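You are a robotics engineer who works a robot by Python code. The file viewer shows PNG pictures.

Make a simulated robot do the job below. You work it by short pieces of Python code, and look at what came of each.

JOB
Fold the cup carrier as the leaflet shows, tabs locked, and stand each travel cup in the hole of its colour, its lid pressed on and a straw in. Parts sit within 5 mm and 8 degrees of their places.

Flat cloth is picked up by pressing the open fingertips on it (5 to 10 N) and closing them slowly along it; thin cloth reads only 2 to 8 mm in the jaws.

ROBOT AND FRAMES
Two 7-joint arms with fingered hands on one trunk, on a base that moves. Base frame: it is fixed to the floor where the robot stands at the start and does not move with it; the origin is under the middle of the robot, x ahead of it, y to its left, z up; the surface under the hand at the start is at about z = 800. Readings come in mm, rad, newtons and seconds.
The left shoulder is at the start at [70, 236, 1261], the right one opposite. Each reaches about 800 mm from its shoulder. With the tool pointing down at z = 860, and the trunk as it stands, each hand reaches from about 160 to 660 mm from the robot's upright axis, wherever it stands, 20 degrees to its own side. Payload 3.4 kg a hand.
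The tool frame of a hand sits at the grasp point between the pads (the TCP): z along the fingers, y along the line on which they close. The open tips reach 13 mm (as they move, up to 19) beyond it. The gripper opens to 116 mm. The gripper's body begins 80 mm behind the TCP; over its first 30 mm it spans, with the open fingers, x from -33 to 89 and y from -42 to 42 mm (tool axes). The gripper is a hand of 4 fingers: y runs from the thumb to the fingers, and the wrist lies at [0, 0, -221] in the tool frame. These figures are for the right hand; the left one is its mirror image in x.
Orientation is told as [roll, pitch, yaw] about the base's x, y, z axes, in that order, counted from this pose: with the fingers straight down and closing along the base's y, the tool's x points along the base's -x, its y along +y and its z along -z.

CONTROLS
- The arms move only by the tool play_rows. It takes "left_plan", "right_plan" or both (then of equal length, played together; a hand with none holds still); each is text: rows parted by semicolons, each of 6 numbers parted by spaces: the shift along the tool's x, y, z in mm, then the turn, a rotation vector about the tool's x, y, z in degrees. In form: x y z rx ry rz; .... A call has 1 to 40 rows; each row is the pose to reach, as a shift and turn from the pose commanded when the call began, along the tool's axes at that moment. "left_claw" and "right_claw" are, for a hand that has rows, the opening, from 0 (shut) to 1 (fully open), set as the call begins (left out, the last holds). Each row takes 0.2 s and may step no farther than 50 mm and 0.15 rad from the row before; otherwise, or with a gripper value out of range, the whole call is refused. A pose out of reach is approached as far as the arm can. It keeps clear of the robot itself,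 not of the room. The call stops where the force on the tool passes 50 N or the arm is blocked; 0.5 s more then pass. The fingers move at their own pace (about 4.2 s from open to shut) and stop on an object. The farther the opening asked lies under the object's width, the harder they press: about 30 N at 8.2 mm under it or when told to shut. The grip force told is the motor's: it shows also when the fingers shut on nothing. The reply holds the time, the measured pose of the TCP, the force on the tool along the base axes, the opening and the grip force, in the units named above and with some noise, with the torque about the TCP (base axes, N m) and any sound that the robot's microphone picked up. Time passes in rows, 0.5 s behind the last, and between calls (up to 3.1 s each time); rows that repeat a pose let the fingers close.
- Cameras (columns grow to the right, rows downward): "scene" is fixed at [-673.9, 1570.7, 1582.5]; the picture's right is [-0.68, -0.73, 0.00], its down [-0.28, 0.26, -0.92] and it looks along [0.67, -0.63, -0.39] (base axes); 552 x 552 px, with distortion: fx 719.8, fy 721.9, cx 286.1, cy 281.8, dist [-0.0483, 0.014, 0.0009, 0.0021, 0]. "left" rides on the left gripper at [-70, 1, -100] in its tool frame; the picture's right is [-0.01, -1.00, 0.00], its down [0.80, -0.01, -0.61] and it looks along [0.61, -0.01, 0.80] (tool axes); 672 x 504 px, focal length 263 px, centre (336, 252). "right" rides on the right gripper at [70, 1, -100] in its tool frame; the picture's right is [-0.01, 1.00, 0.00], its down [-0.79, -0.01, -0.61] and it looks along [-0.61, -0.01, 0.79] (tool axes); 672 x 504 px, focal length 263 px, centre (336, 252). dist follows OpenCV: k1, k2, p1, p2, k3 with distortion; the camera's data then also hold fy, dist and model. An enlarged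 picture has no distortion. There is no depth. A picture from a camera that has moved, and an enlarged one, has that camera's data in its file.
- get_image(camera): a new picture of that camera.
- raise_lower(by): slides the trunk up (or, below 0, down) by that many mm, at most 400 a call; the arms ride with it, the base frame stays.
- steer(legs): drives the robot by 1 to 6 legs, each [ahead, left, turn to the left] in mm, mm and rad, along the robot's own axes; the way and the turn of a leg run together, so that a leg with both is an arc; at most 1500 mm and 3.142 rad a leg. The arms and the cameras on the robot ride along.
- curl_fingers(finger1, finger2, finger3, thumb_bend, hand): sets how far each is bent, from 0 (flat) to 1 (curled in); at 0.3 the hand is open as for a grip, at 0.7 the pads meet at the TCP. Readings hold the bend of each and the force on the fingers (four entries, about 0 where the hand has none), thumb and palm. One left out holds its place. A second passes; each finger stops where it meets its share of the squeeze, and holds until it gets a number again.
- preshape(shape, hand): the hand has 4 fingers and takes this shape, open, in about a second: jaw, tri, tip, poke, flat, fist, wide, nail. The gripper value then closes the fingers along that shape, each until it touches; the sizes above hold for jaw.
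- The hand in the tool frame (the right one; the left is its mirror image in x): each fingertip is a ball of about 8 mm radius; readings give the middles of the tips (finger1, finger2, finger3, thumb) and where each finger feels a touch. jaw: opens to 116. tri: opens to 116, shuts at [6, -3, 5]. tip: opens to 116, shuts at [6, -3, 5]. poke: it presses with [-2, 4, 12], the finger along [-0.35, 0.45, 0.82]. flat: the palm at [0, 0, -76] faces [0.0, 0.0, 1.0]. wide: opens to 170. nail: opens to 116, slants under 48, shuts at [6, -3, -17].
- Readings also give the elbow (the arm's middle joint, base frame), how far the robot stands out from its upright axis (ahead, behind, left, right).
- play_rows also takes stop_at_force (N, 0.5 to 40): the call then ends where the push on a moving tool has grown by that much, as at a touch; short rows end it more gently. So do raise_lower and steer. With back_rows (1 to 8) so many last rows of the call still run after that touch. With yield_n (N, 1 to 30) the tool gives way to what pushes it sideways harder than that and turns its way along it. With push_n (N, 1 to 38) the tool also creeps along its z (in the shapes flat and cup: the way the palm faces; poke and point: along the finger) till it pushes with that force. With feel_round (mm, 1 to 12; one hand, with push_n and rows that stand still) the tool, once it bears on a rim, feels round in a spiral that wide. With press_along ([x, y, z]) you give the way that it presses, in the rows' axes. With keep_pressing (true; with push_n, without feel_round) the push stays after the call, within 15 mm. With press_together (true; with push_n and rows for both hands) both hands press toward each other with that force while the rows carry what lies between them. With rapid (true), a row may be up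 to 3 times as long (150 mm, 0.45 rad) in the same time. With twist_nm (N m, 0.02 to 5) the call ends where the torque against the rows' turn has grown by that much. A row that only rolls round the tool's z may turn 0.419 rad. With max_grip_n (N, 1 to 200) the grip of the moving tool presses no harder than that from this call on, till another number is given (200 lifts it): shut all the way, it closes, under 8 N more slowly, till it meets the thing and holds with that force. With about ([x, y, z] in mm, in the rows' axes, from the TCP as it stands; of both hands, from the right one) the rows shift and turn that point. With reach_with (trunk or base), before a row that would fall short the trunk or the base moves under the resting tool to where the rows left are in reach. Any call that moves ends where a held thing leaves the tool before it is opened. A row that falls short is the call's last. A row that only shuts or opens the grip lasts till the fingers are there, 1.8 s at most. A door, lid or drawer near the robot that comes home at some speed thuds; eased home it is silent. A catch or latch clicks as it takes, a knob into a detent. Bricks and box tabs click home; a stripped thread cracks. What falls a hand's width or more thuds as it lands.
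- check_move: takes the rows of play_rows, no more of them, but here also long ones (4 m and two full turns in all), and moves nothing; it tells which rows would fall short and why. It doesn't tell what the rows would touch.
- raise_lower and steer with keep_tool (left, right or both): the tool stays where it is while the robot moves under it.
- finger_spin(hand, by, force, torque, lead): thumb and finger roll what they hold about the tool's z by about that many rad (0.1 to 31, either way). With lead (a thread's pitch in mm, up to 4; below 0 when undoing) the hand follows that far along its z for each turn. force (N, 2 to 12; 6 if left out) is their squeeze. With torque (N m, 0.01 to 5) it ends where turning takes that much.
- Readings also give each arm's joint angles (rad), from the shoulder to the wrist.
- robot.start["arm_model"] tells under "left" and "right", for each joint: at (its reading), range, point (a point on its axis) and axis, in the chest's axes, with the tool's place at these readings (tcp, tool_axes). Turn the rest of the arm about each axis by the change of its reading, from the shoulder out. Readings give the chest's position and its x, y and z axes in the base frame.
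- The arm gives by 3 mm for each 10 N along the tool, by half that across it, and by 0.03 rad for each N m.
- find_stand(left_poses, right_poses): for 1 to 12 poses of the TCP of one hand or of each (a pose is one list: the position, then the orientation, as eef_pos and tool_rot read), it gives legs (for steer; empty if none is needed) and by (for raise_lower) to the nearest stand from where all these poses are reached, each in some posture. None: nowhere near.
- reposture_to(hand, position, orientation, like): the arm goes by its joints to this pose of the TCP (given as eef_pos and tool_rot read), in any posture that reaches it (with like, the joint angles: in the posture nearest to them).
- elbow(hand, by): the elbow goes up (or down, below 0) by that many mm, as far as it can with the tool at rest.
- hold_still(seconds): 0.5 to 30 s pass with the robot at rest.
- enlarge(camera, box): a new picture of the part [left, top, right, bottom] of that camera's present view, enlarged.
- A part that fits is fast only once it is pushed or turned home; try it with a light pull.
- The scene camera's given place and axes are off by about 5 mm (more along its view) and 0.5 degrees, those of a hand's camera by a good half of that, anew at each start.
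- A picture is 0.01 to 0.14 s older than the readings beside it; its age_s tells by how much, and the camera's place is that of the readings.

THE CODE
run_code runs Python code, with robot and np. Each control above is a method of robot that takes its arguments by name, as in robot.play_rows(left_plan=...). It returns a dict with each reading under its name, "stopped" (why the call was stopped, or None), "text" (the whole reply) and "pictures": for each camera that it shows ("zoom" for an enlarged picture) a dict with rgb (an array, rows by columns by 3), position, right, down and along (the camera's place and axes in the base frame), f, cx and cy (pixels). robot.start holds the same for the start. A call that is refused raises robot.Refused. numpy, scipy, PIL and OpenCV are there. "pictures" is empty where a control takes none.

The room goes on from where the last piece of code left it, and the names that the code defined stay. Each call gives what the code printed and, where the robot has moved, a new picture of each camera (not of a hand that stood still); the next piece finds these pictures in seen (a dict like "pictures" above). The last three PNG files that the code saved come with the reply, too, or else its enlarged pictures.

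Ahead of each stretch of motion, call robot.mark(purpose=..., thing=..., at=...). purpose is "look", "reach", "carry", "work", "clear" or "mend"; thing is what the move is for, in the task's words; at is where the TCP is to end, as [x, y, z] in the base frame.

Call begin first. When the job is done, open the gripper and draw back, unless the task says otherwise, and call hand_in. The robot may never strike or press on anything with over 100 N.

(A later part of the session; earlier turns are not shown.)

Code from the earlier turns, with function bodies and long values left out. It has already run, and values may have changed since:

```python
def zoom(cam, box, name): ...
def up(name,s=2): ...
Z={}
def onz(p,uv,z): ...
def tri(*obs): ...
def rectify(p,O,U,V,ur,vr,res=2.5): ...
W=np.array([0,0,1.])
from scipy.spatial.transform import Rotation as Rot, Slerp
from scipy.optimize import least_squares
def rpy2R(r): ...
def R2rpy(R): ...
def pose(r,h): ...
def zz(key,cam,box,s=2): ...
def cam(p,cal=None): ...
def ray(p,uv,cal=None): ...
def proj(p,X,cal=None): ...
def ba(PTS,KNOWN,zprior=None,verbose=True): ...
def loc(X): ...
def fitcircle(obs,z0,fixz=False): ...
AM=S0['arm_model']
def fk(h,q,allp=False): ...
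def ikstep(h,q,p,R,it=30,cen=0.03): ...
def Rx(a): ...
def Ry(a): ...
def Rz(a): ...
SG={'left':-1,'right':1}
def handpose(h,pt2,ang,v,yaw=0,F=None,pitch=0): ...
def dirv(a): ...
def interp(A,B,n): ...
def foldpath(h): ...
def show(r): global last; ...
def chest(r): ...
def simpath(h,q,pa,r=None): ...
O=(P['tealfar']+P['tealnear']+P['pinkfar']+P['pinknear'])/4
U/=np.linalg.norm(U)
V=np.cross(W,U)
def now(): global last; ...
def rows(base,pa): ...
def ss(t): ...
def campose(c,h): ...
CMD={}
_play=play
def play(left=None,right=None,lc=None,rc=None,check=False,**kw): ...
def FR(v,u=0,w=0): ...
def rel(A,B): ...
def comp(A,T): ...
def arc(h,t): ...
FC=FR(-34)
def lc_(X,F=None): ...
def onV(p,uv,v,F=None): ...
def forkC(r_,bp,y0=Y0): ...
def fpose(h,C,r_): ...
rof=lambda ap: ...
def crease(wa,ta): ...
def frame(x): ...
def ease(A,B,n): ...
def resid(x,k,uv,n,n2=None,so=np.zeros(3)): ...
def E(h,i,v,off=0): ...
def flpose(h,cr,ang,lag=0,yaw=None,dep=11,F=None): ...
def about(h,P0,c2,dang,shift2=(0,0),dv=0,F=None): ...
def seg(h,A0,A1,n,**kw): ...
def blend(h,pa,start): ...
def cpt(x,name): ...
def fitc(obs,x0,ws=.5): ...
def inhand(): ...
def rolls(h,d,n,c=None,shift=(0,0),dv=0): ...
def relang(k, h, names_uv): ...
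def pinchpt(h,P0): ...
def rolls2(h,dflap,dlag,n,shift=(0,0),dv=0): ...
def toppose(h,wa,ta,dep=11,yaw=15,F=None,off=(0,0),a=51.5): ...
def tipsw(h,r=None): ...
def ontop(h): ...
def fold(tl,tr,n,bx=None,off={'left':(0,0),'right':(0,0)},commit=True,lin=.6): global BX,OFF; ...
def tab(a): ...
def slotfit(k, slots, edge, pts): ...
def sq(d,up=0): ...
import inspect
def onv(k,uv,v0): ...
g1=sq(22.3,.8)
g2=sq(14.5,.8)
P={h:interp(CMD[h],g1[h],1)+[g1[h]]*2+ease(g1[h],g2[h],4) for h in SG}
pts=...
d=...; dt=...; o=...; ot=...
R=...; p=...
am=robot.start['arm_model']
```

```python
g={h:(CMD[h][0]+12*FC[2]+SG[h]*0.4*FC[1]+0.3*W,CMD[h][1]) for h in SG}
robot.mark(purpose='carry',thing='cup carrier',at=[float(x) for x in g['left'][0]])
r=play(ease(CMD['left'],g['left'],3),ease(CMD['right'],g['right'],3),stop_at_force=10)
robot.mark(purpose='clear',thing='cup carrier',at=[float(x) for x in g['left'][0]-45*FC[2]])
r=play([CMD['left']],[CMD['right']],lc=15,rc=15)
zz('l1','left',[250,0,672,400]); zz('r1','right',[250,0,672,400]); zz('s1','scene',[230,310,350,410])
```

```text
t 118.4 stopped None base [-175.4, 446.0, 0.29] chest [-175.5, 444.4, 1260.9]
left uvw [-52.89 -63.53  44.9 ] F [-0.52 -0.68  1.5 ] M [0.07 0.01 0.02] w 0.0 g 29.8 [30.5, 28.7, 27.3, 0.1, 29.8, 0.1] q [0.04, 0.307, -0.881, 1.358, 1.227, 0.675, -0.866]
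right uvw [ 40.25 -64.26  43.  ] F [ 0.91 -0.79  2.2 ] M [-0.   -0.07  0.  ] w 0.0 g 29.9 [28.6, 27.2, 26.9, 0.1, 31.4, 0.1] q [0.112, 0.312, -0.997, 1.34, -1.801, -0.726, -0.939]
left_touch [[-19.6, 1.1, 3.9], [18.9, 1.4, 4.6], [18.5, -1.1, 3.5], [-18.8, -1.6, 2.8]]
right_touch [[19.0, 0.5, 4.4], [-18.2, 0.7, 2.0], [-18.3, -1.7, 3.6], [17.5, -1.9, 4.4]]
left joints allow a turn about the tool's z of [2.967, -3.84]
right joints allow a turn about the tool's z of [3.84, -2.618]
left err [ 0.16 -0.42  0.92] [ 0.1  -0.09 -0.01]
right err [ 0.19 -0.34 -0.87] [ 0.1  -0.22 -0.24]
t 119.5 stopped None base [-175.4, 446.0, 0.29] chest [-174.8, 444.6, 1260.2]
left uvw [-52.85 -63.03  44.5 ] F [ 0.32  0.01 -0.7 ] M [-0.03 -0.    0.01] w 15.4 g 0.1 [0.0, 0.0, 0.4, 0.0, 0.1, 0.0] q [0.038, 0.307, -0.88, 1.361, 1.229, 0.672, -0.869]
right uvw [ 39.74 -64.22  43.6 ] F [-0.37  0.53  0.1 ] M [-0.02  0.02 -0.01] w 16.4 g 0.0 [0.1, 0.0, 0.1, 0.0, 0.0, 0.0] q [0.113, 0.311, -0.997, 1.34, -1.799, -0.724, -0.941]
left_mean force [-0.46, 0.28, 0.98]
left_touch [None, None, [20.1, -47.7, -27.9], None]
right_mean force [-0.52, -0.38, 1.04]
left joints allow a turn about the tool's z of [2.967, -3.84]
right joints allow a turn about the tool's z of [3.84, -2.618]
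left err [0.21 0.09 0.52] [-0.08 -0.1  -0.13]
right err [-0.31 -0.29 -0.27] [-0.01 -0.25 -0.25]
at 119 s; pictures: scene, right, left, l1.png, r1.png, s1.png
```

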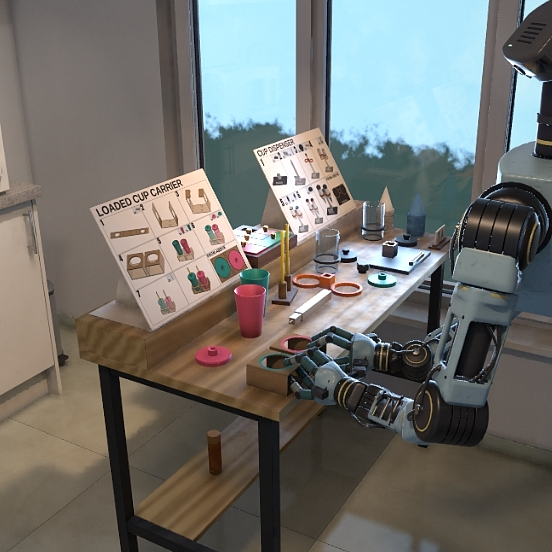

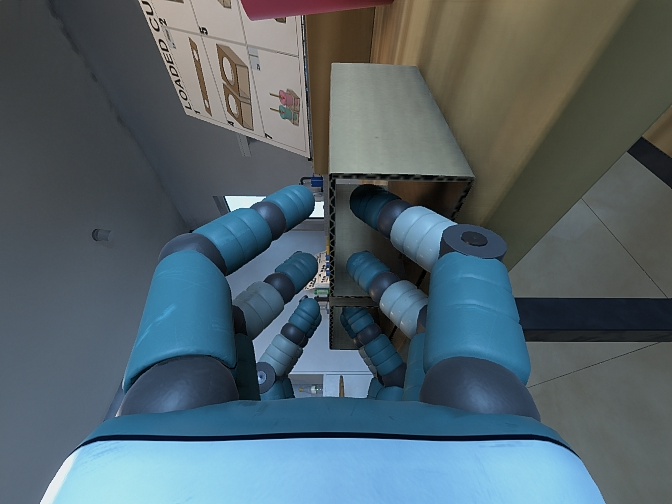

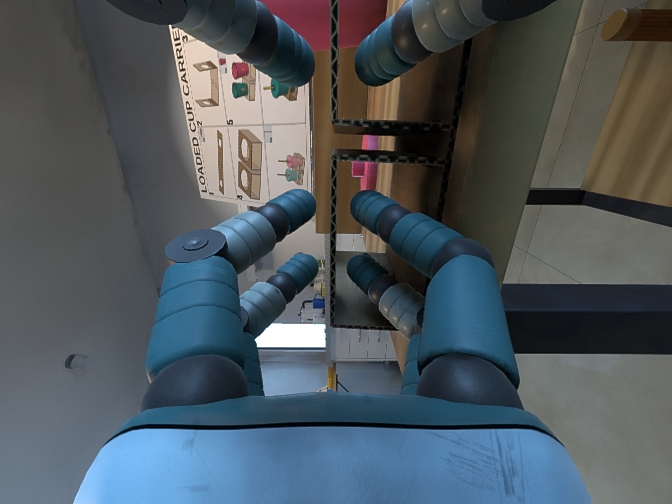

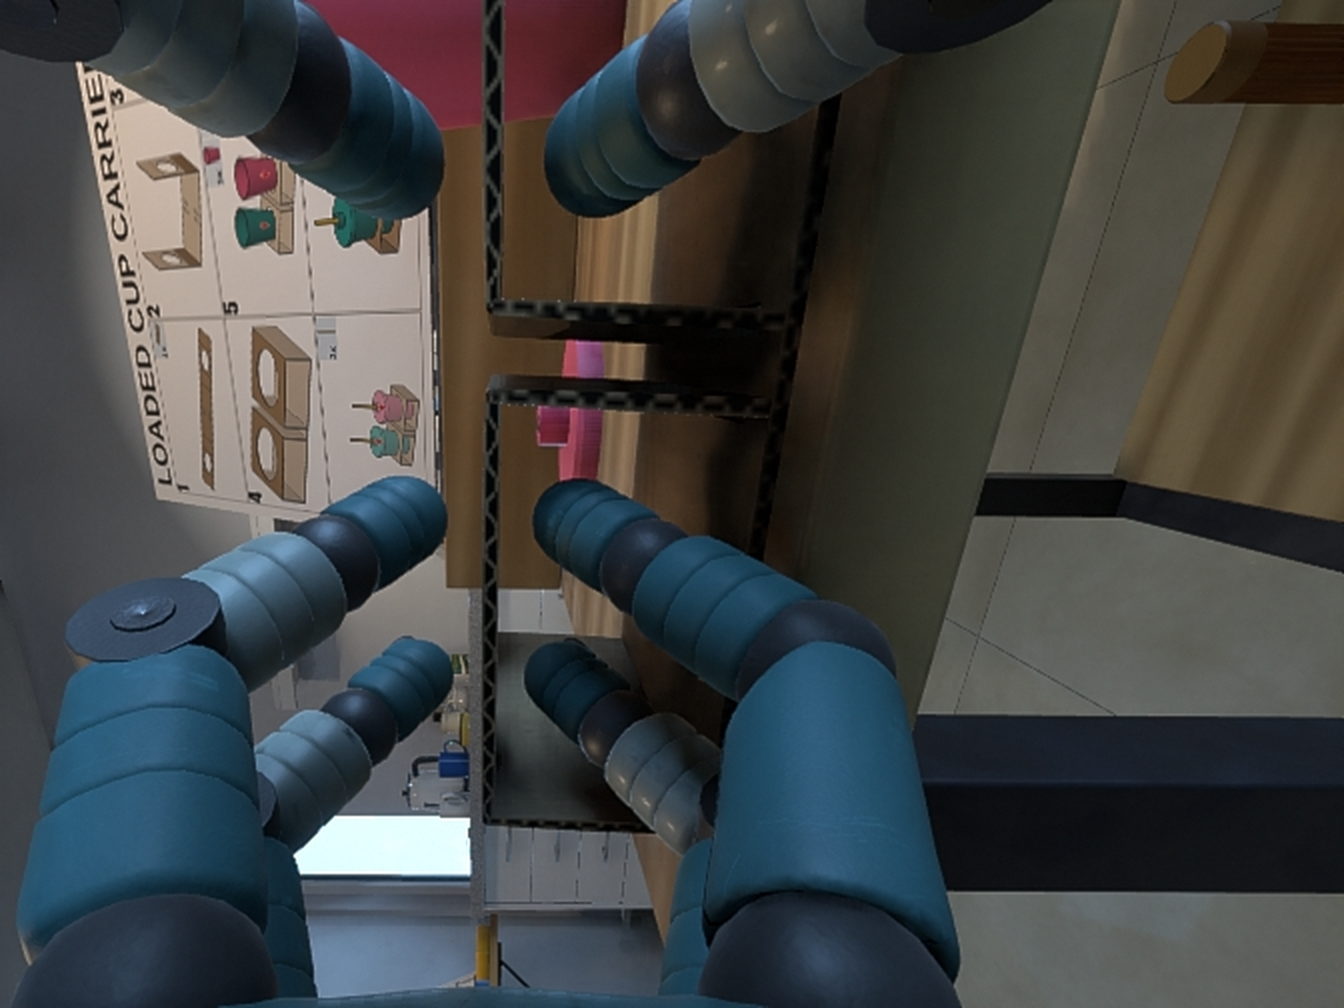

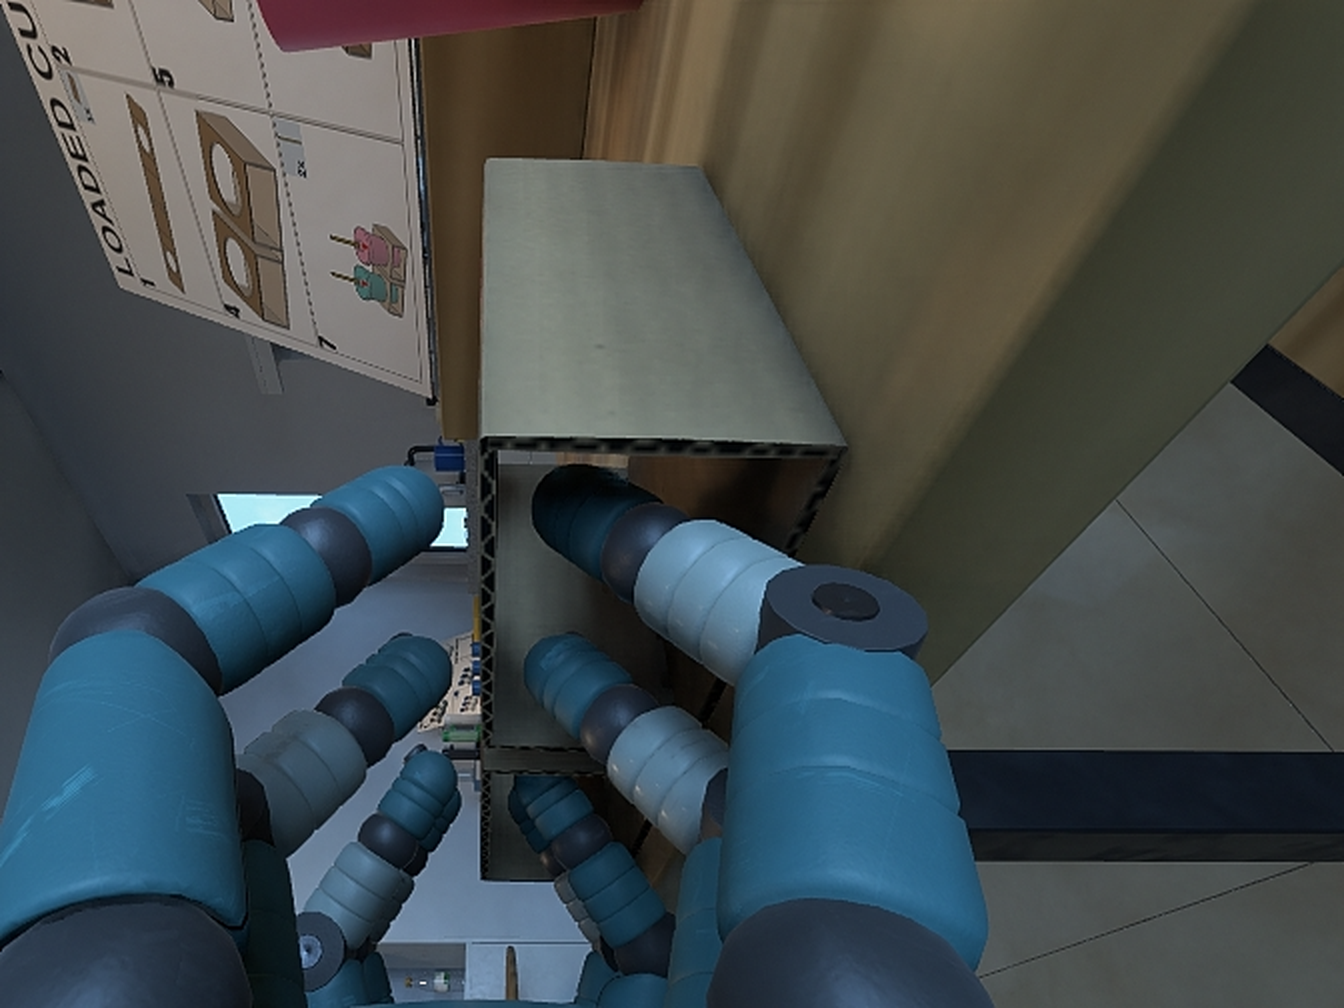

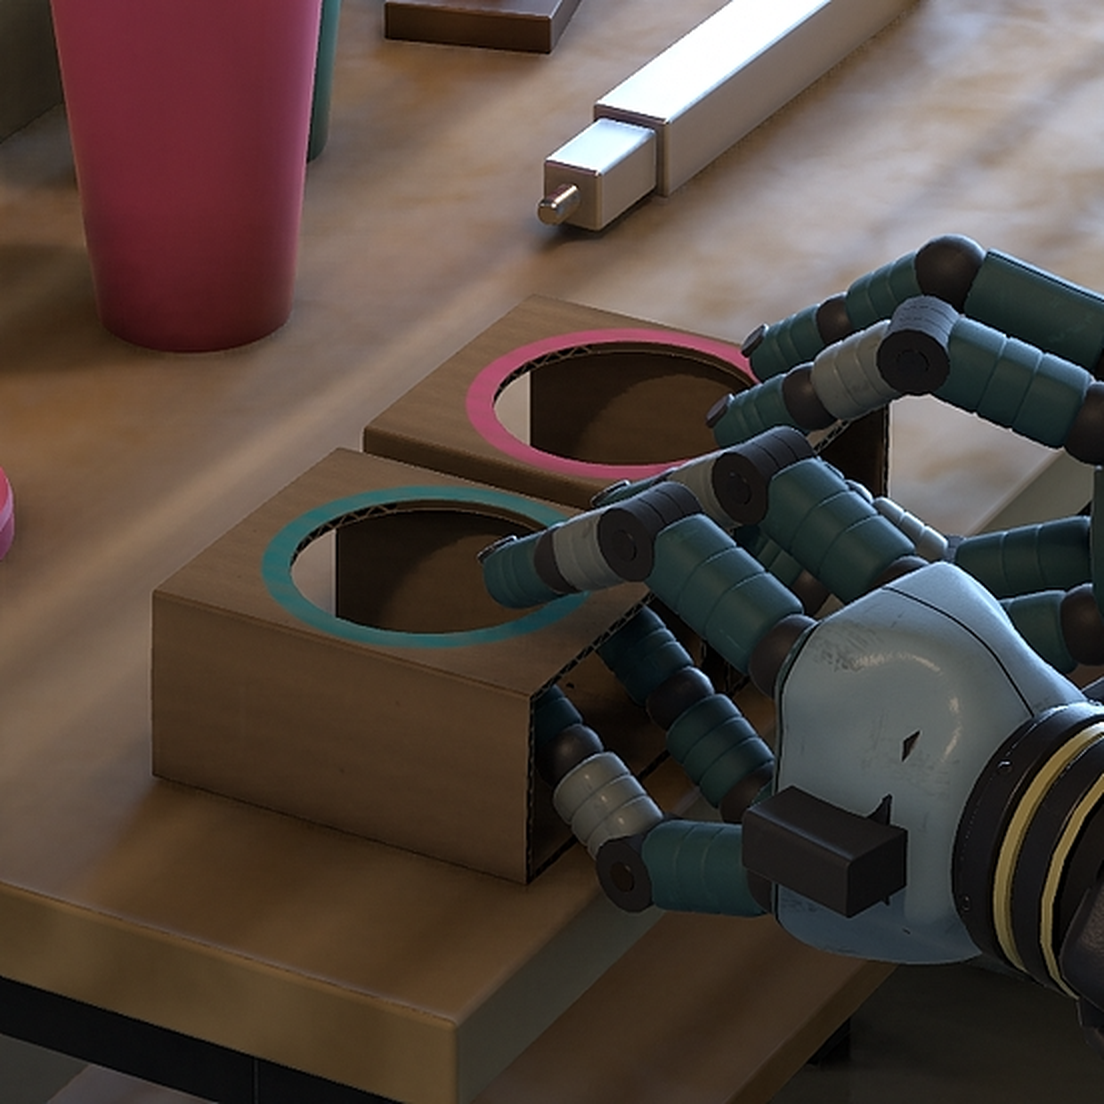

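```python
from PIL import Image
print(last['stands out'])
ims=[robot.start['pictures'][c]['rgb'] for c in ('left','right')]
Image.fromarray(np.hstack(ims)).save('st.png')
Image.fromarray(robot.start['pictures']['scene']['rgb']).resize((1104,1104)).save('st2.png')
zz('s2','scene',[80,150,320,390])
```

```text
[527.0, 263.0, 374.0, 373.0]
at 119 s; pictures: st.png, st2.png, s2.png
```

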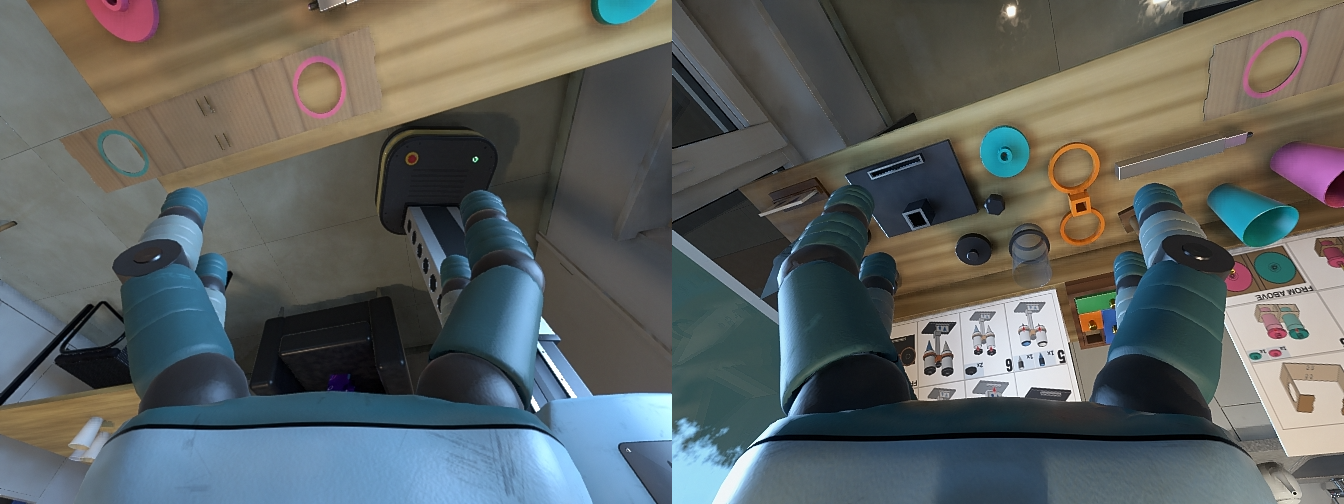

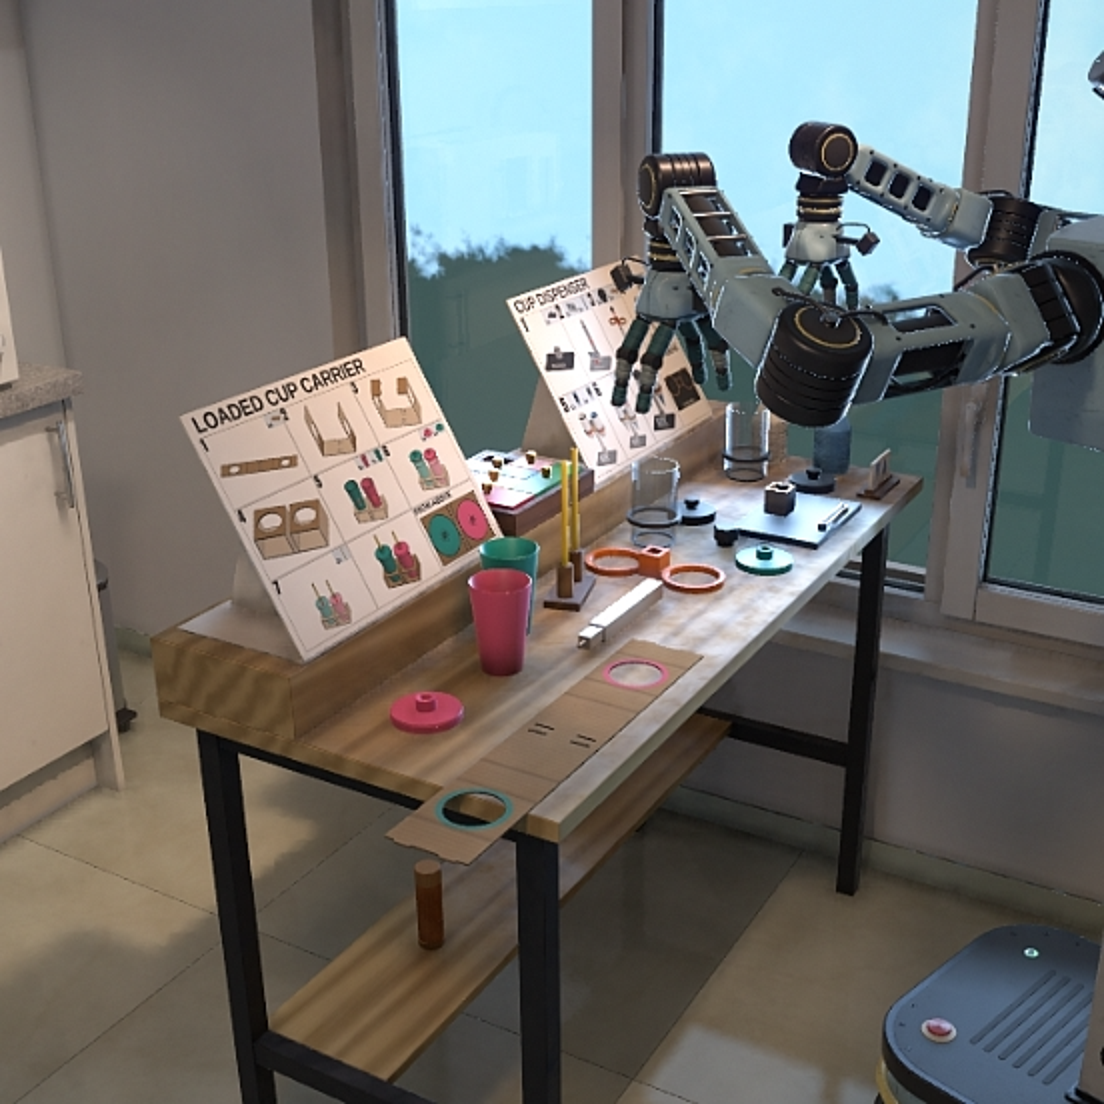

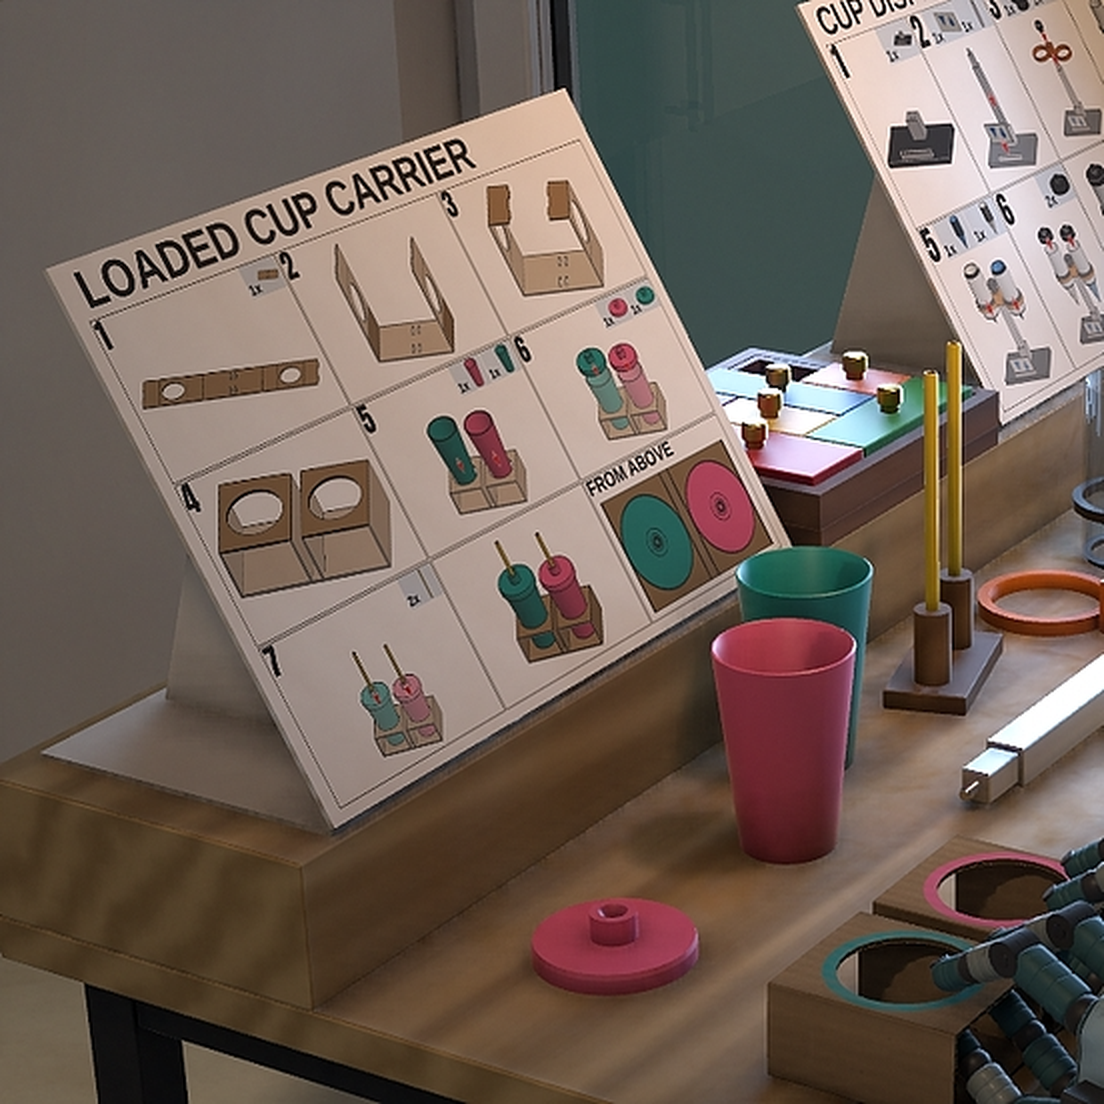

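```python
SP={c:dict(robot.start['pictures'][c],cam=c) for c in ('scene','left','right')}
b,e=tri((SP['scene'],(468,513.5)),(SP['left'],(412,159))); print('button',b,e)
print('front edge',[onz(SP['left'],uv,b[2]-30) for uv in ((430,127),(385,140),(480,133))])
print('front edge low',[onz(SP['left'],uv,60) for uv in ((430,124),)])
# leaflet corners
for uv in ((333,828),(790,546)): print('leaf bottom',loc(onz('s2',uv,873)))
print('ledge',loc(onz('s2',(313,1010),800)),loc(onz('s2',(302,867),871)))
x,e=tri(('s2',(46,268)),('l1',(157,498))); print('leaf TL',loc(x),e)
x,e=tri(('s2',(333,828)),('r1',(428,385))); print('leaf BL',loc(x),e)
def PW(u,v,z): return O+u*U+v*V+(z-O[2])*W
HD=np.arctan2(V[1],V[0])
def RD(psi): return rpy2R([0,0,HD+np.radians(psi)])
print(HD,RD(0))
print('robot',loc(np.r_[last['robot x, y, heading'][:2],0]))
```

```text
button [140.72 126.3  258.  ] [2.31 2.31]
front edge [array([245.07,  71.96, 228.  ]), array([198.46, 229.74, 228.  ]), array([ 226.72, -116.66,  228.  ])]
front edge low [array([220.7 ,  18.64,  60.  ])]
leaf bottom [-106.66  274.51   70.3 ]
leaf bottom [328.5  286.45  70.3 ]
ledge [-154.25  254.2    -2.7 ] [-144.18  262.5    68.3 ]
leaf TL [-126.21  407.24  341.43] [0.15 0.15]
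leaf BL [-119.4   262.6    81.21] [2.37 2.37]
0.28849756057363934 [[-0.96 -0.28  0.  ]
 [-0.28  0.96  0.  ]
 [ 0.    0.   -1.  ]]
robot [   0.98 -567.38 -802.7 ]
at 119 s; pictures: none, as the robot has not moved
```

```python
from scipy.interpolate import CubicSpline, PchipInterpolator
from scipy.spatial.transform import RotationSpline
def spl(keys,ns,easeends=True):
    # keys: list of (p,R); ns: rows between keys
    t=np.r_[0,np.cumsum(ns)].astype(float)
    Pk=np.array([k[0] for k in keys])
    R0_=keys[0][1]
    rv=[np.zeros(3)]
    for k in keys[1:]:
        v=Rot.from_matrix(k[1]@R0_.T).as_rotvec(); rv.append(v)
    B=np.stack([U,V,W],1)
    Y=np.hstack([Pk@B,np.array(rv)@B])
    if easeends:
        f=PchipInterpolator(np.r_[-1,t,t[-1]+1],np.vstack([Y[0],Y,Y[-1]]))
    else: f=PchipInterpolator(t,Y)
    out=[]
    for s in range(1,int(t[-1])+1):
        y=f(s); out.append((B@y[:3],Rot.from_rotvec(B@y[3:]).as_matrix()@R0_))
    return out
def steps(A,pa):
    a=[A]+pa
    return max(np.linalg.norm(a[i+1][0]-a[i][0]) for i in range(len(pa))),max(np.linalg.norm(Rot.from_matrix(a[i+1][1]@a[i][1].T).as_rotvec()) for i in range(len(pa)))
UR,VR=190,-345
rob=loc(np.r_[last['robot x, y, heading'][:2],0]); DR=(UR-rob[0])*U+(VR-rob[1])*V
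L0,R0h=CMD['left'],CMD['right']
Lk=[L0,(L0[0]-45*FC[2]-3*U,L0[1]),(PW(-85,-125,900),interp(L0,(L0[0],RD(-60)),4)[0][1]),(PW(114,153,1000)-DR,RD(-60))]
Rk=[R0h,(R0h[0]-45*FC[2]+3*U,R0h[1]),(PW(125,-160,880),interp(R0h,(L0[0],RD(90)),4)[0][1]),(PW(580,6,930)-DR,RD(90))]
PL=spl(Lk,[3,5,12]); PR=spl(Rk,[3,5,12])
print(steps(L0,PL),steps(R0h,PR))
np.set_printoptions(precision=2,suppress=True,linewidth=160)
QL,EL=simpath('left',last['left_joint angles'],PL); QR,ER=simpath('right',last['right_joint angles'],PR)
print(np.c_[QL,EL][::3]); print(np.c_[QR,ER][::3])
r2={'chest position':np.array(last['chest position'])+DR,'chest axes':last['chest axes']}
def chain(h,q,A,keys,r):
    for name,B in keys:
        Q,E=simpath(h,q,interp(A,B,10),r); q=Q[-1]; A=B
        Cp,Cr=chest(r); el=Cp+Cr@fk(h,q,True)[3][3]
        print(h,name,q,round(E.max(),4),'elbow',loc(el))
    return q
chain('left',QL[-1],(PL[-1][0]+DR,PL[-1][1]),[('pinkcup',(PW(114,153,900),RD(-60))),('hole',(PW(40,-20,903),RD(-75))),('tealcup',(PW(210,200,900),RD(-60))),('hole',(PW(-55,-20,903),RD(-75))),('plid',(PW(-36,158,819),RD(-75))),('on',(PW(40,-20,928),RD(-75)))],r2)
chain('right',QR[-1],(PR[-1][0]+DR,PR[-1][1]),[('tlid',(PW(580,6,819),RD(90))),('up',(PW(400,-30,980),RD(90))),('on',(PW(-55,-20,928),RD(90))),('straw',(PW(300,184,990),RD(90))),('up',(PW(300,184,1060),RD(90))),('over',(PW(-74,-20,1130),RD(90))),('in',(PW(-74,-20,990),RD(90)))],r2)
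play(PL,PR,check=True)
```

```text
(np.float64(20.392835311720315), np.float64(0.14337782878990663)) (np.float64(30.786508540582), np.float64(0.13251026713874242))
[[ 0.01  0.31 -0.86  1.38  1.21  0.67 -0.87  0.  ]
 [-0.15  0.34 -0.8   1.54  1.2   0.65 -0.94  0.  ]
 [-0.42  0.21 -0.52  1.96  2.03  0.45 -1.9   0.  ]
 [-0.16  0.35 -0.7   2.17  2.63  1.08 -2.14  0.  ]
 [ 0.06 -0.01 -0.52  2.11  2.86  1.64 -2.42  0.  ]
 [ 0.36 -0.34 -0.26  1.81  2.8   2.01 -2.54  0.01]
 [ 0.6  -0.4  -0.06  1.54  2.73  2.01 -2.54  0.14]]
[[ 0.11  0.33 -1.02  1.35 -1.78 -0.74 -0.95  0.  ]
 [ 0.02  0.43 -1.07  1.53 -1.7  -0.81 -1.04  0.  ]
 [-0.15  0.68 -0.93  1.99 -1.11 -0.75 -1.54  0.  ]
 [-0.09  1.02 -0.9   2.31 -0.46 -0.91 -1.77  0.  ]
 [ 0.11  1.44 -0.83  2.44  0.35 -0.92 -1.92  0.  ]
 [ 0.26  1.62 -0.74  2.29  1.12 -1.   -2.35  0.  ]
 [ 0.32  1.59 -0.7   2.11  1.38 -1.23 -2.58  0.  ]]
left pinkcup [ 0.47 -0.36 -0.11  1.4   2.86  1.91 -2.45] 0.128 elbow [  56.11 -136.66  243.43]
left hole [-0.2  -0.39 -0.16  2.25  2.68  2.01 -3.  ] 0.0359 elbow [  66.25 -300.89  206.45]
left tealcup [ 0.83 -0.4  -0.08  0.78  2.86  1.68 -2.22] 0.1759 elbow [ 67.1  -73.46 309.82]
left hole [-0.14 -0.18  0.12  2.3   2.86  2.01 -3.  ] 0.1622 elbow [   3.47 -287.82  187.11]
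left plid [ 0.41 -0.19  0.21  1.34  2.86  1.71 -3.  ] 0.1474 elbow [   3.95 -143.84  222.34]
left on [-0.16 -0.4  -0.17  2.29  2.63  2.01 -3.  ] 0.1238 elbow [  68.79 -289.17  206.74]
right tlid [ 0.29  1.35 -0.88  1.87  1.15 -1.11 -2.61] 0.0 elbow [ 691.66 -237.56  383.08]
right up [ 0.67  1.1  -0.88  2.43  1.22 -1.74 -1.99] 0.0 elbow [ 664.2  -175.97  355.9 ]
right on [ 1.15 -0.4  -1.56  0.86  1.14 -1.54 -1.68] 0.3001 elbow [297.   -58.49 359.83]
right straw [ 1.28  0.43 -1.31  1.37  1.29 -1.66 -2.25] 0.1039 elbow [519.28 -27.05 390.91]
right up [ 1.36  0.41 -1.2   1.39  1.32 -1.81 -2.24] 0.0 elbow [515.75 -21.07 412.79]
right over [ 1.9  -0.4  -1.56  0.78  1.89 -1.62 -1.69] 0.3502 elbow [297.32 -50.69 535.35]
right in [ 1.38 -0.4  -1.57  0.84  1.38 -1.56 -1.65] 0.3513 elbow [297.12 -42.1  412.02]
left hand would fall short: row 15, 16, 17, 18, 19, 20 (row 15: the arm would meet the robot's body; short by 11.0 mm and 0.122 rad; another posture of the arm reaches the last pose; with reach_with the robot looks for a place from which the rows are in reach)
left fingertips at the last pose, as now bent (base frame): [[305.0, 659.0, 995.0], [278.0, 685.0, 995.0], [256.0, 663.0, 996.0], [283.0, 637.0, 995.0]]
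right fingertips at the last pose, as now bent (base frame): [[263.0, 150.0, 925.0], [252.0, 186.0, 925.0], [282.0, 195.0, 926.0], [292.0, 158.0, 926.0]]
at 119 s; pictures: scene
```

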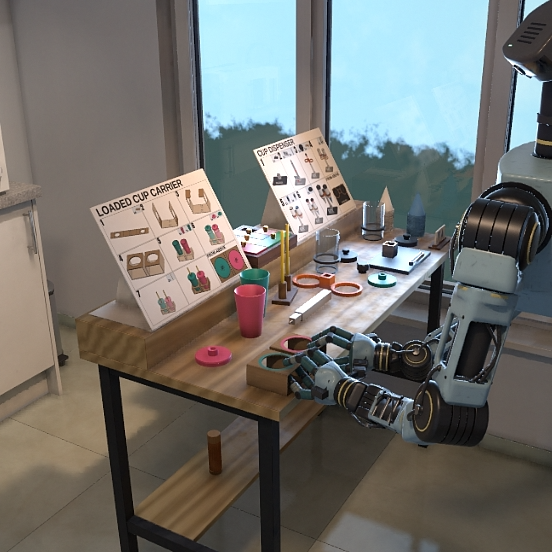

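```python
QN={'left':np.array([0.7,0.8,-1.1,1.6,-1.3,1.5,0]),'right':np.array([0.7,0.8,-1.1,1.6,1.3,-1.5,0])}
def gik(h,P,r,q0=None):
    Cp,Cr=chest(r); p=Cr.T@(P[0]-Cp); R=Cr.T@P[1]; rg=np.array(AM[h]['range'])
    best=None
    for q7 in ((-2,0,2) if q0 is None else (None,)):
        qs=QN[h].copy() if q0 is None else np.clip(np.array(q0,float),rg[:,0]+1e-3,rg[:,1]-1e-3)
        if q7 is not None: qs[6]=q7
        def f(q):
            T,RT=fk(h,q); m=np.minimum(q-rg[:,0],rg[:,1]-q)
            return np.r_[(T-p)/300,Rot.from_matrix(RT@R.T).as_rotvec(),0.004*(q-QN[h])[:6],0.02*np.maximum(0.35-m,0)]
        s=least_squares(f,qs,bounds=(rg[:,0],rg[:,1]),max_nfev=40)
        if best is None or s.cost<best.cost: best=s
    q=best.x; return q,np.abs(best.fun[:6]).max(),np.minimum(q-rg[:,0],rg[:,1]-q).min()
def stand(ur,vr,dz=0):
    D=(ur-rob[0])*U+(vr-rob[1])*V+dz*W
    return {'chest position':np.array(last['chest position'])+D,'chest axes':last['chest axes']}
TR=[('pcup',114,153,900,75),('phole',40,-20,903,75),('tcup',210,200,900,60),('thole',-55,-20,903,90),('tlid',580,6,819,75),('straw2',354,200,990,90),('over',-74,-20,1130,90),('in',-74,-20,990,90)]
TL=[('plid',-36,158,819,-75),('pon',40,-20,928,-75),('plid',-36,158,819,75),('pon',40,-20,928,75)]
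for ur,vr in ((40,-390),(0,-380)):
    r2=stand(ur,vr); print(ur,vr)
    for h,T in (('right',TR),('left',TL)):
        for n,u,v,z,ps in T:
            q,e,m=gik(h,(PW(u,v,z),RD(ps)),r2); Cp,Cr=chest(r2)
            print('  ',h,n,ps,q,round(e,4),round(m,2),loc(Cp+Cr@fk(h,q,True)[3][3]))
```

```text
40 -390
   right pcup 75 [ 1.09  0.22 -1.23  1.09  1.06 -1.54 -2.08] 0.0 0.46 [313.26 -76.69 340.75]
   right phole 75 [ 0.97  0.3  -1.39  1.77  1.01 -1.66 -1.49] 0.0 0.34 [334.35 -98.35 309.09]
   right tcup 60 [ 1.14  0.3  -1.18  0.89  1.09 -1.5  -2.1 ] 0.0 0.51 [336.75 -75.01 354.16]
   right thole 90 [ 1.   -0.04 -1.42  1.44  0.98 -1.65 -1.73] 0.0 0.36 [241.06 -92.32 313.63]
   right tlid 75 [ 0.63  1.31 -1.12  1.28  1.48 -1.07 -2.93] 0.0002 0.07 [ 537.18 -256.79  386.2 ]
   right straw2 90 [ 1.31  0.66 -1.24  1.03  1.31 -1.6  -2.81] 0.0001 0.19 [426.03 -96.26 405.81]
   right over 90 [ 1.72 -0.1  -1.43  1.42  1.7  -1.71 -1.6 ] 0.0001 0.29 [224.8  -57.78 501.34]
   right in 90 [ 1.28 -0.09 -1.45  1.46  1.27 -1.68 -1.63] 0.0 0.31 [226.7  -63.88 384.14]
   left plid -75 [ 1.09  0.15 -1.46  0.83 -1.95  1.28 -2.17] 0.0 0.55 [-204.    -77.07  334.94]
   left pon -75 [ 1.09  0.35 -1.44  1.83 -2.02  1.64 -1.44] 0.0 0.37 [-257.86  -84.31  337.71]
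   left plid 75 [ 1.09  0.15 -1.46  0.83 -1.95  1.28  0.45] 0.0 0.55 [-203.85  -77.05  334.96]
   left pon 75 [ 1.09  0.35 -1.44  1.83 -2.02  1.64  1.18] 0.0 0.37 [-257.71  -84.26  337.73]
0 -380
   right pcup 75 [ 1.05  0.36 -1.21  1.24  1.06 -1.56 -2.09] 0.0 0.44 [312.25 -78.03 335.05]
   right phole 75 [ 0.94  0.45 -1.37  1.91  1.01 -1.66 -1.5 ] 0.0 0.34 [ 333.4  -101.77  308.76]
   right tcup 60 [ 1.1   0.43 -1.15  1.01  1.1  -1.51 -2.12] 0.0 0.49 [331.75 -77.82 349.38]
   right thole 90 [ 0.99  0.11 -1.43  1.63  1.   -1.66 -1.7 ] 0.0 0.35 [243.35 -81.54 309.69]
   right tlid 75 [ 0.22  0.58  0.46  1.15  0.39 -1.63  2.8 ] 0.0001 0.2 [ 399.44 -239.47  245.77]
   right straw2 90 [ 1.31  0.75 -1.26  1.05  1.34 -1.59 -2.88] 0.0001 0.13 [ 406.89 -100.29  409.26]
   right over 90 [ 1.71  0.05 -1.42  1.62  1.72 -1.72 -1.55] 0.0 0.29 [226.09 -42.21 499.77]
   right in 90 [ 1.28  0.06 -1.46  1.66  1.29 -1.69 -1.58] 0.0 0.32 [228.23 -49.44 381.6 ]
   left plid -75 [ 1.1   0.05 -1.49  0.78 -1.95  1.28 -2.11] 0.0001 0.45 [-217.02  -66.95  335.54]
   left pon -75 [ 1.11  0.21 -1.48  1.75 -2.01  1.63 -1.38] 0.0 0.37 [-261.28  -66.07  339.91]
   left plid 75 [ 1.1   0.05 -1.49  0.78 -1.95  1.28  0.51] 0.0001 0.45 [-216.84  -66.95  335.56]
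   left pon 75 [ 1.11  0.21 -1.48  1.75 -2.01  1.63  1.24] 0.0 0.37 [-261.12  -66.04  339.93]
at 119 s; pictures: none, as the robot has not moved
```

```python
UR,VR=40,-390
DR=(UR-rob[0])*U+(VR-rob[1])*V
QN={'left':np.array([0.7,0.8,-1.1,1.6,1.3,-1.5,0]),'right':np.array([0.7,0.8,-1.1,1.6,-1.85,1.5,0])}
Lk=[L0,(L0[0]-38*FC[2]-2*U,L0[1]),(PW(-85,-125,890),L0[1])]
Rk=[R0h,(R0h[0]-38*FC[2]+2*U,R0h[1]),(PW(65,-125,890),R0h[1])]
PL=spl(Lk,[3,3]); PR=spl(Rk,[3,3])
print([loc(p[0]) for p in PL])
QL,EL=simpath('left',last['left_joint angles'],PL); QR,ER=simpath('right',last['right_joint angles'],PR)
GL=(PW(-230,110,930)-DR,RD(-75)); GR=(PW(114,153,1000)-DR,RD(75))
Cp,Cr=chest(last); QG={}
for h,q0,G in (('left',QL[-1],GL),('right',QR[-1],GR)):
    q,e,m=gik(h,G,last); QG[h]=q; print(h,q0,q,e,m)
    for t in np.linspace(0,1,9):
        T,RT=fk(h,q0+(q-q0)*t); z=Cr@RT[:,2]
        print('   ',loc(Cp+Cr@T),np.array([z@U,z@V,z[2]]))
zz('l2','left',[0,0,672,504])
```

```text
[array([-53.25, -70.8 ,  43.98]), array([-53.8 , -86.92,  43.98]), array([ -54.67, -101.11,   43.98]), array([ -62.99, -111.65,   55.21]), array([ -77.36, -120.98,   76.07]), array([ -85. , -125. ,   87.3])]
left [-0.26  0.44 -0.72  1.75  1.23  0.59 -1.  ] [ 0.93  0.85 -1.04  1.58  1.17 -1.6   0.87] 2.9013546432629307e-06 0.41127954890611496
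    [ -84.98 -124.99   87.29] [0.25 0.97 0.  ]
    [ -42.32 -103.81   85.62] [ 0.49  0.87 -0.07]
    [-17.45 -92.72  77.74] [ 0.66  0.73 -0.19]
    [-14.14 -86.23  65.91] [ 0.73  0.57 -0.36]
    [-33.46 -80.33  54.99] [ 0.72  0.43 -0.55]
    [-73.68 -73.47  51.04] [ 0.61  0.3  -0.73]
    [-130.58  -66.78   59.7 ] [ 0.44  0.2  -0.88]
    [-198.06  -63.41   84.76] [ 0.22  0.1  -0.97]
    [-269.    -67.38  127.29] [ 0.  0. -1.]
right [-0.01  0.54 -1.05  1.72 -1.62 -0.81 -1.14] [ 1.3   0.28 -1.28  1.22 -1.89  1.68  1.14] 2.181416768161193e-05 0.32553422462314363
    [  65.02 -124.99   87.28] [-0.27  0.96 -0.  ]
    [ -0.26 -98.42  96.89] [-0.53  0.85 -0.03]
    [-50.52 -85.12 101.29] [-0.73  0.67 -0.12]
    [-80.51 -78.57 100.26] [-0.84  0.48 -0.26]
    [-87.38 -72.59  97.26] [-0.84  0.31 -0.45]
    [-71.1  -63.11  98.58] [-0.74  0.17 -0.66]
    [-34.58 -49.44 111.74] [-0.54  0.08 -0.83]
    [ 16.62 -34.58 143.37] [-0.29  0.03 -0.96]
    [ 75.   -24.39 197.27] [ 0.  0. -1.]
at 119 s; pictures: l2.png
```

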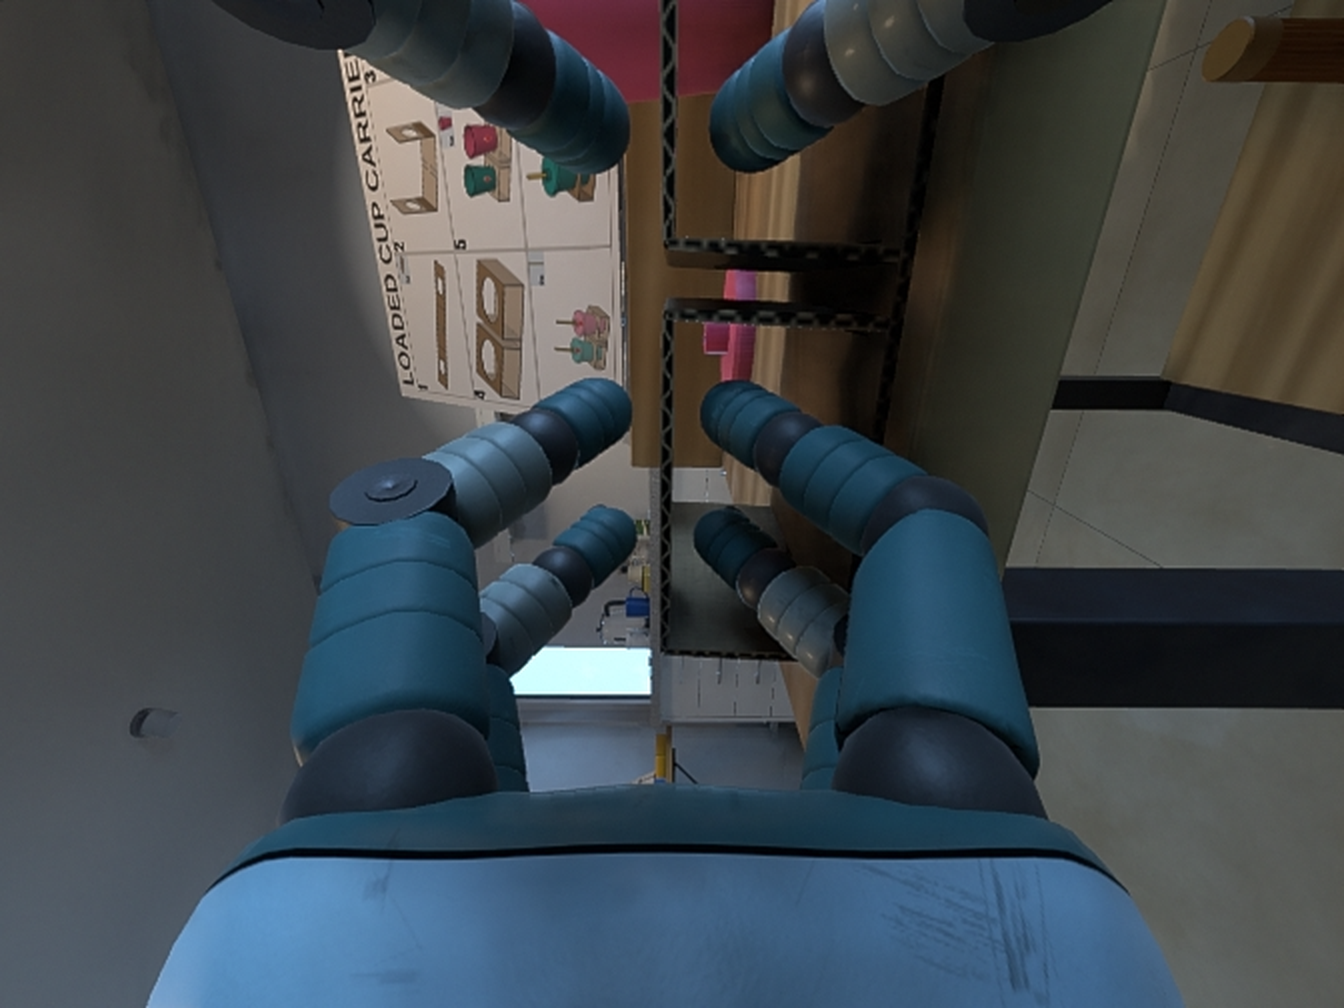

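```python
L1=(L0[0]-42*FC[2]-2*U+1*W,L0[1]); R1=(R0h[0]-42*FC[2]+1*U+1*W,R0h[1])
robot.mark(purpose='clear',thing='cup carrier',at=[float(x) for x in R1[0]])
r=play(ease(L0,L1,3),ease(R0h,R1,3))
QN['right']=np.array([0.7,0.8,-1.1,1.6,1.3,-1.5,0])
def rotW(a): return Rot.from_rotvec(np.radians(a)*W).as_matrix()
Lk=[L1,(PW(-235,-110,955),rotW(-12)@L1[1])]
Rk=[R1,(PW(70,-125,900),interp(R1,GR,4)[0][1]),GR]
PL=ease(Lk[0],Lk[1],16); PR=spl(Rk,[5,11])
print(steps(L1,PL),steps(R1,PR))
QL,EL=simpath('left',last['left_joint angles'],PL); QR,ER=simpath('right',last['right_joint angles'],PR)
print(np.c_[QL,EL][::3]); print(np.c_[QR,ER][::3])
q0=QL[-1];q=QG['left']
for t in np.linspace(0,1,9):
    T,RT=fk('left',q0+(q-q0)*t); z=Cr@RT[:,2]
    print('   ',loc(Cp+Cr@T),np.array([z@U,z@V,z[2]]))
play(PL,PR,check=True)
zz('l1','left',[150,0,600,340]); zz('r1','right',[150,0,600,340]); zz('s1','scene',[220,270,340,410])
```

```text
t 120.7 stopped None base [-175.4, 446.0, 0.29] chest [-174.8, 444.7, 1260.1]
left uvw [ -54.69 -104.73   45.3 ] F [-0.22 -0.04 -0.6 ] M [-0.    0.02 -0.02] w 16.0 g 0.0 [0.0, 0.0, 0.0, 0.1, 0.0, 0.1] q [-0.065, 0.361, -0.897, 1.475, 1.23, 0.723, -0.915]
right uvw [  40.51 -106.27   44.6 ] F [-0.52  0.36  0.7 ] M [0.02 0.04 0.  ] w 16.4 g 0.0 [0.1, 0.0, 0.0, 0.0, 0.1, 0.1] q [0.012, 0.361, -1.011, 1.452, -1.808, -0.775, -0.988]
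left joints allow a turn about the tool's z of [2.967, -3.84]
right joints allow a turn about the tool's z of [4.014, -2.094]
left err [-0.06  0.39  0.32] [-0.08 -0.1  -0.24]
right err [-0.97 -0.35 -0.27] [-0.13 -0.22 -0.25]
(np.float64(19.579160745002408), np.float64(0.01953268869907736)) (np.float64(17.76730945459072), np.float64(0.14949548211623392))
[[-0.07  0.36 -0.88  1.48  1.22  0.71 -0.9   0.  ]
 [-0.13  0.45 -0.8   1.59  1.2   0.63 -0.87  0.  ]
 [-0.19  0.63 -0.71  1.75  1.2   0.55 -0.78  0.  ]
 [-0.25  0.85 -0.63  1.87  1.18  0.52 -0.6   0.  ]
 [-0.3   1.04 -0.56  1.92  1.13  0.55 -0.41  0.  ]
 [-0.33  1.11 -0.51  1.93  1.1   0.56 -0.31  0.  ]]
[[ 0.01  0.38 -1.    1.5  -1.74 -0.75 -1.05  0.  ]
 [-0.13  0.47 -0.87  1.93 -1.03 -0.74 -1.72  0.  ]
 [ 0.08  0.49 -0.9   2.14 -0.38 -1.18 -2.06  0.  ]
 [ 0.49  0.35 -0.82  1.99  0.22 -1.67 -2.13  0.  ]
 [ 0.87  0.21 -0.8   1.53  0.65 -1.88 -2.11  0.  ]
 [ 1.06  0.15 -0.87  1.22  0.85 -1.89 -2.12  0.  ]]
    [-234.92 -110.02  152.47] [0.45 0.9  0.  ]
    [-218.49  -87.09  121.22] [ 0.5   0.85 -0.18]
    [-206.25  -70.33   94.88] [ 0.52  0.77 -0.36]
    [-199.43  -59.42   75.08] [ 0.52  0.67 -0.53]
    [-199.2   -53.7    63.37] [ 0.49  0.55 -0.68]
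    [-206.38  -52.34   61.31] [ 0.41  0.42 -0.81]
    [-221.11  -54.49   70.4 ] [ 0.3   0.28 -0.91]
    [-242.59  -59.56   92.03] [ 0.16  0.14 -0.98]
    [-269.    -67.38  127.29] [ 0.  0. -1.]
every row is in reach
left fingertips at the last pose, as now bent (base frame): [[198.0, 783.0, 971.0], [204.0, 820.0, 971.0], [203.0, 820.0, 939.0], [198.0, 784.0, 939.0]]
right fingertips at the last pose, as now bent (base frame): [[352.0, 510.0, 995.0], [351.0, 548.0, 995.0], [382.0, 549.0, 996.0], [382.0, 511.0, 996.0]]
at 121 s; pictures: scene, right, left, l1.png, r1.png, s1.png
```

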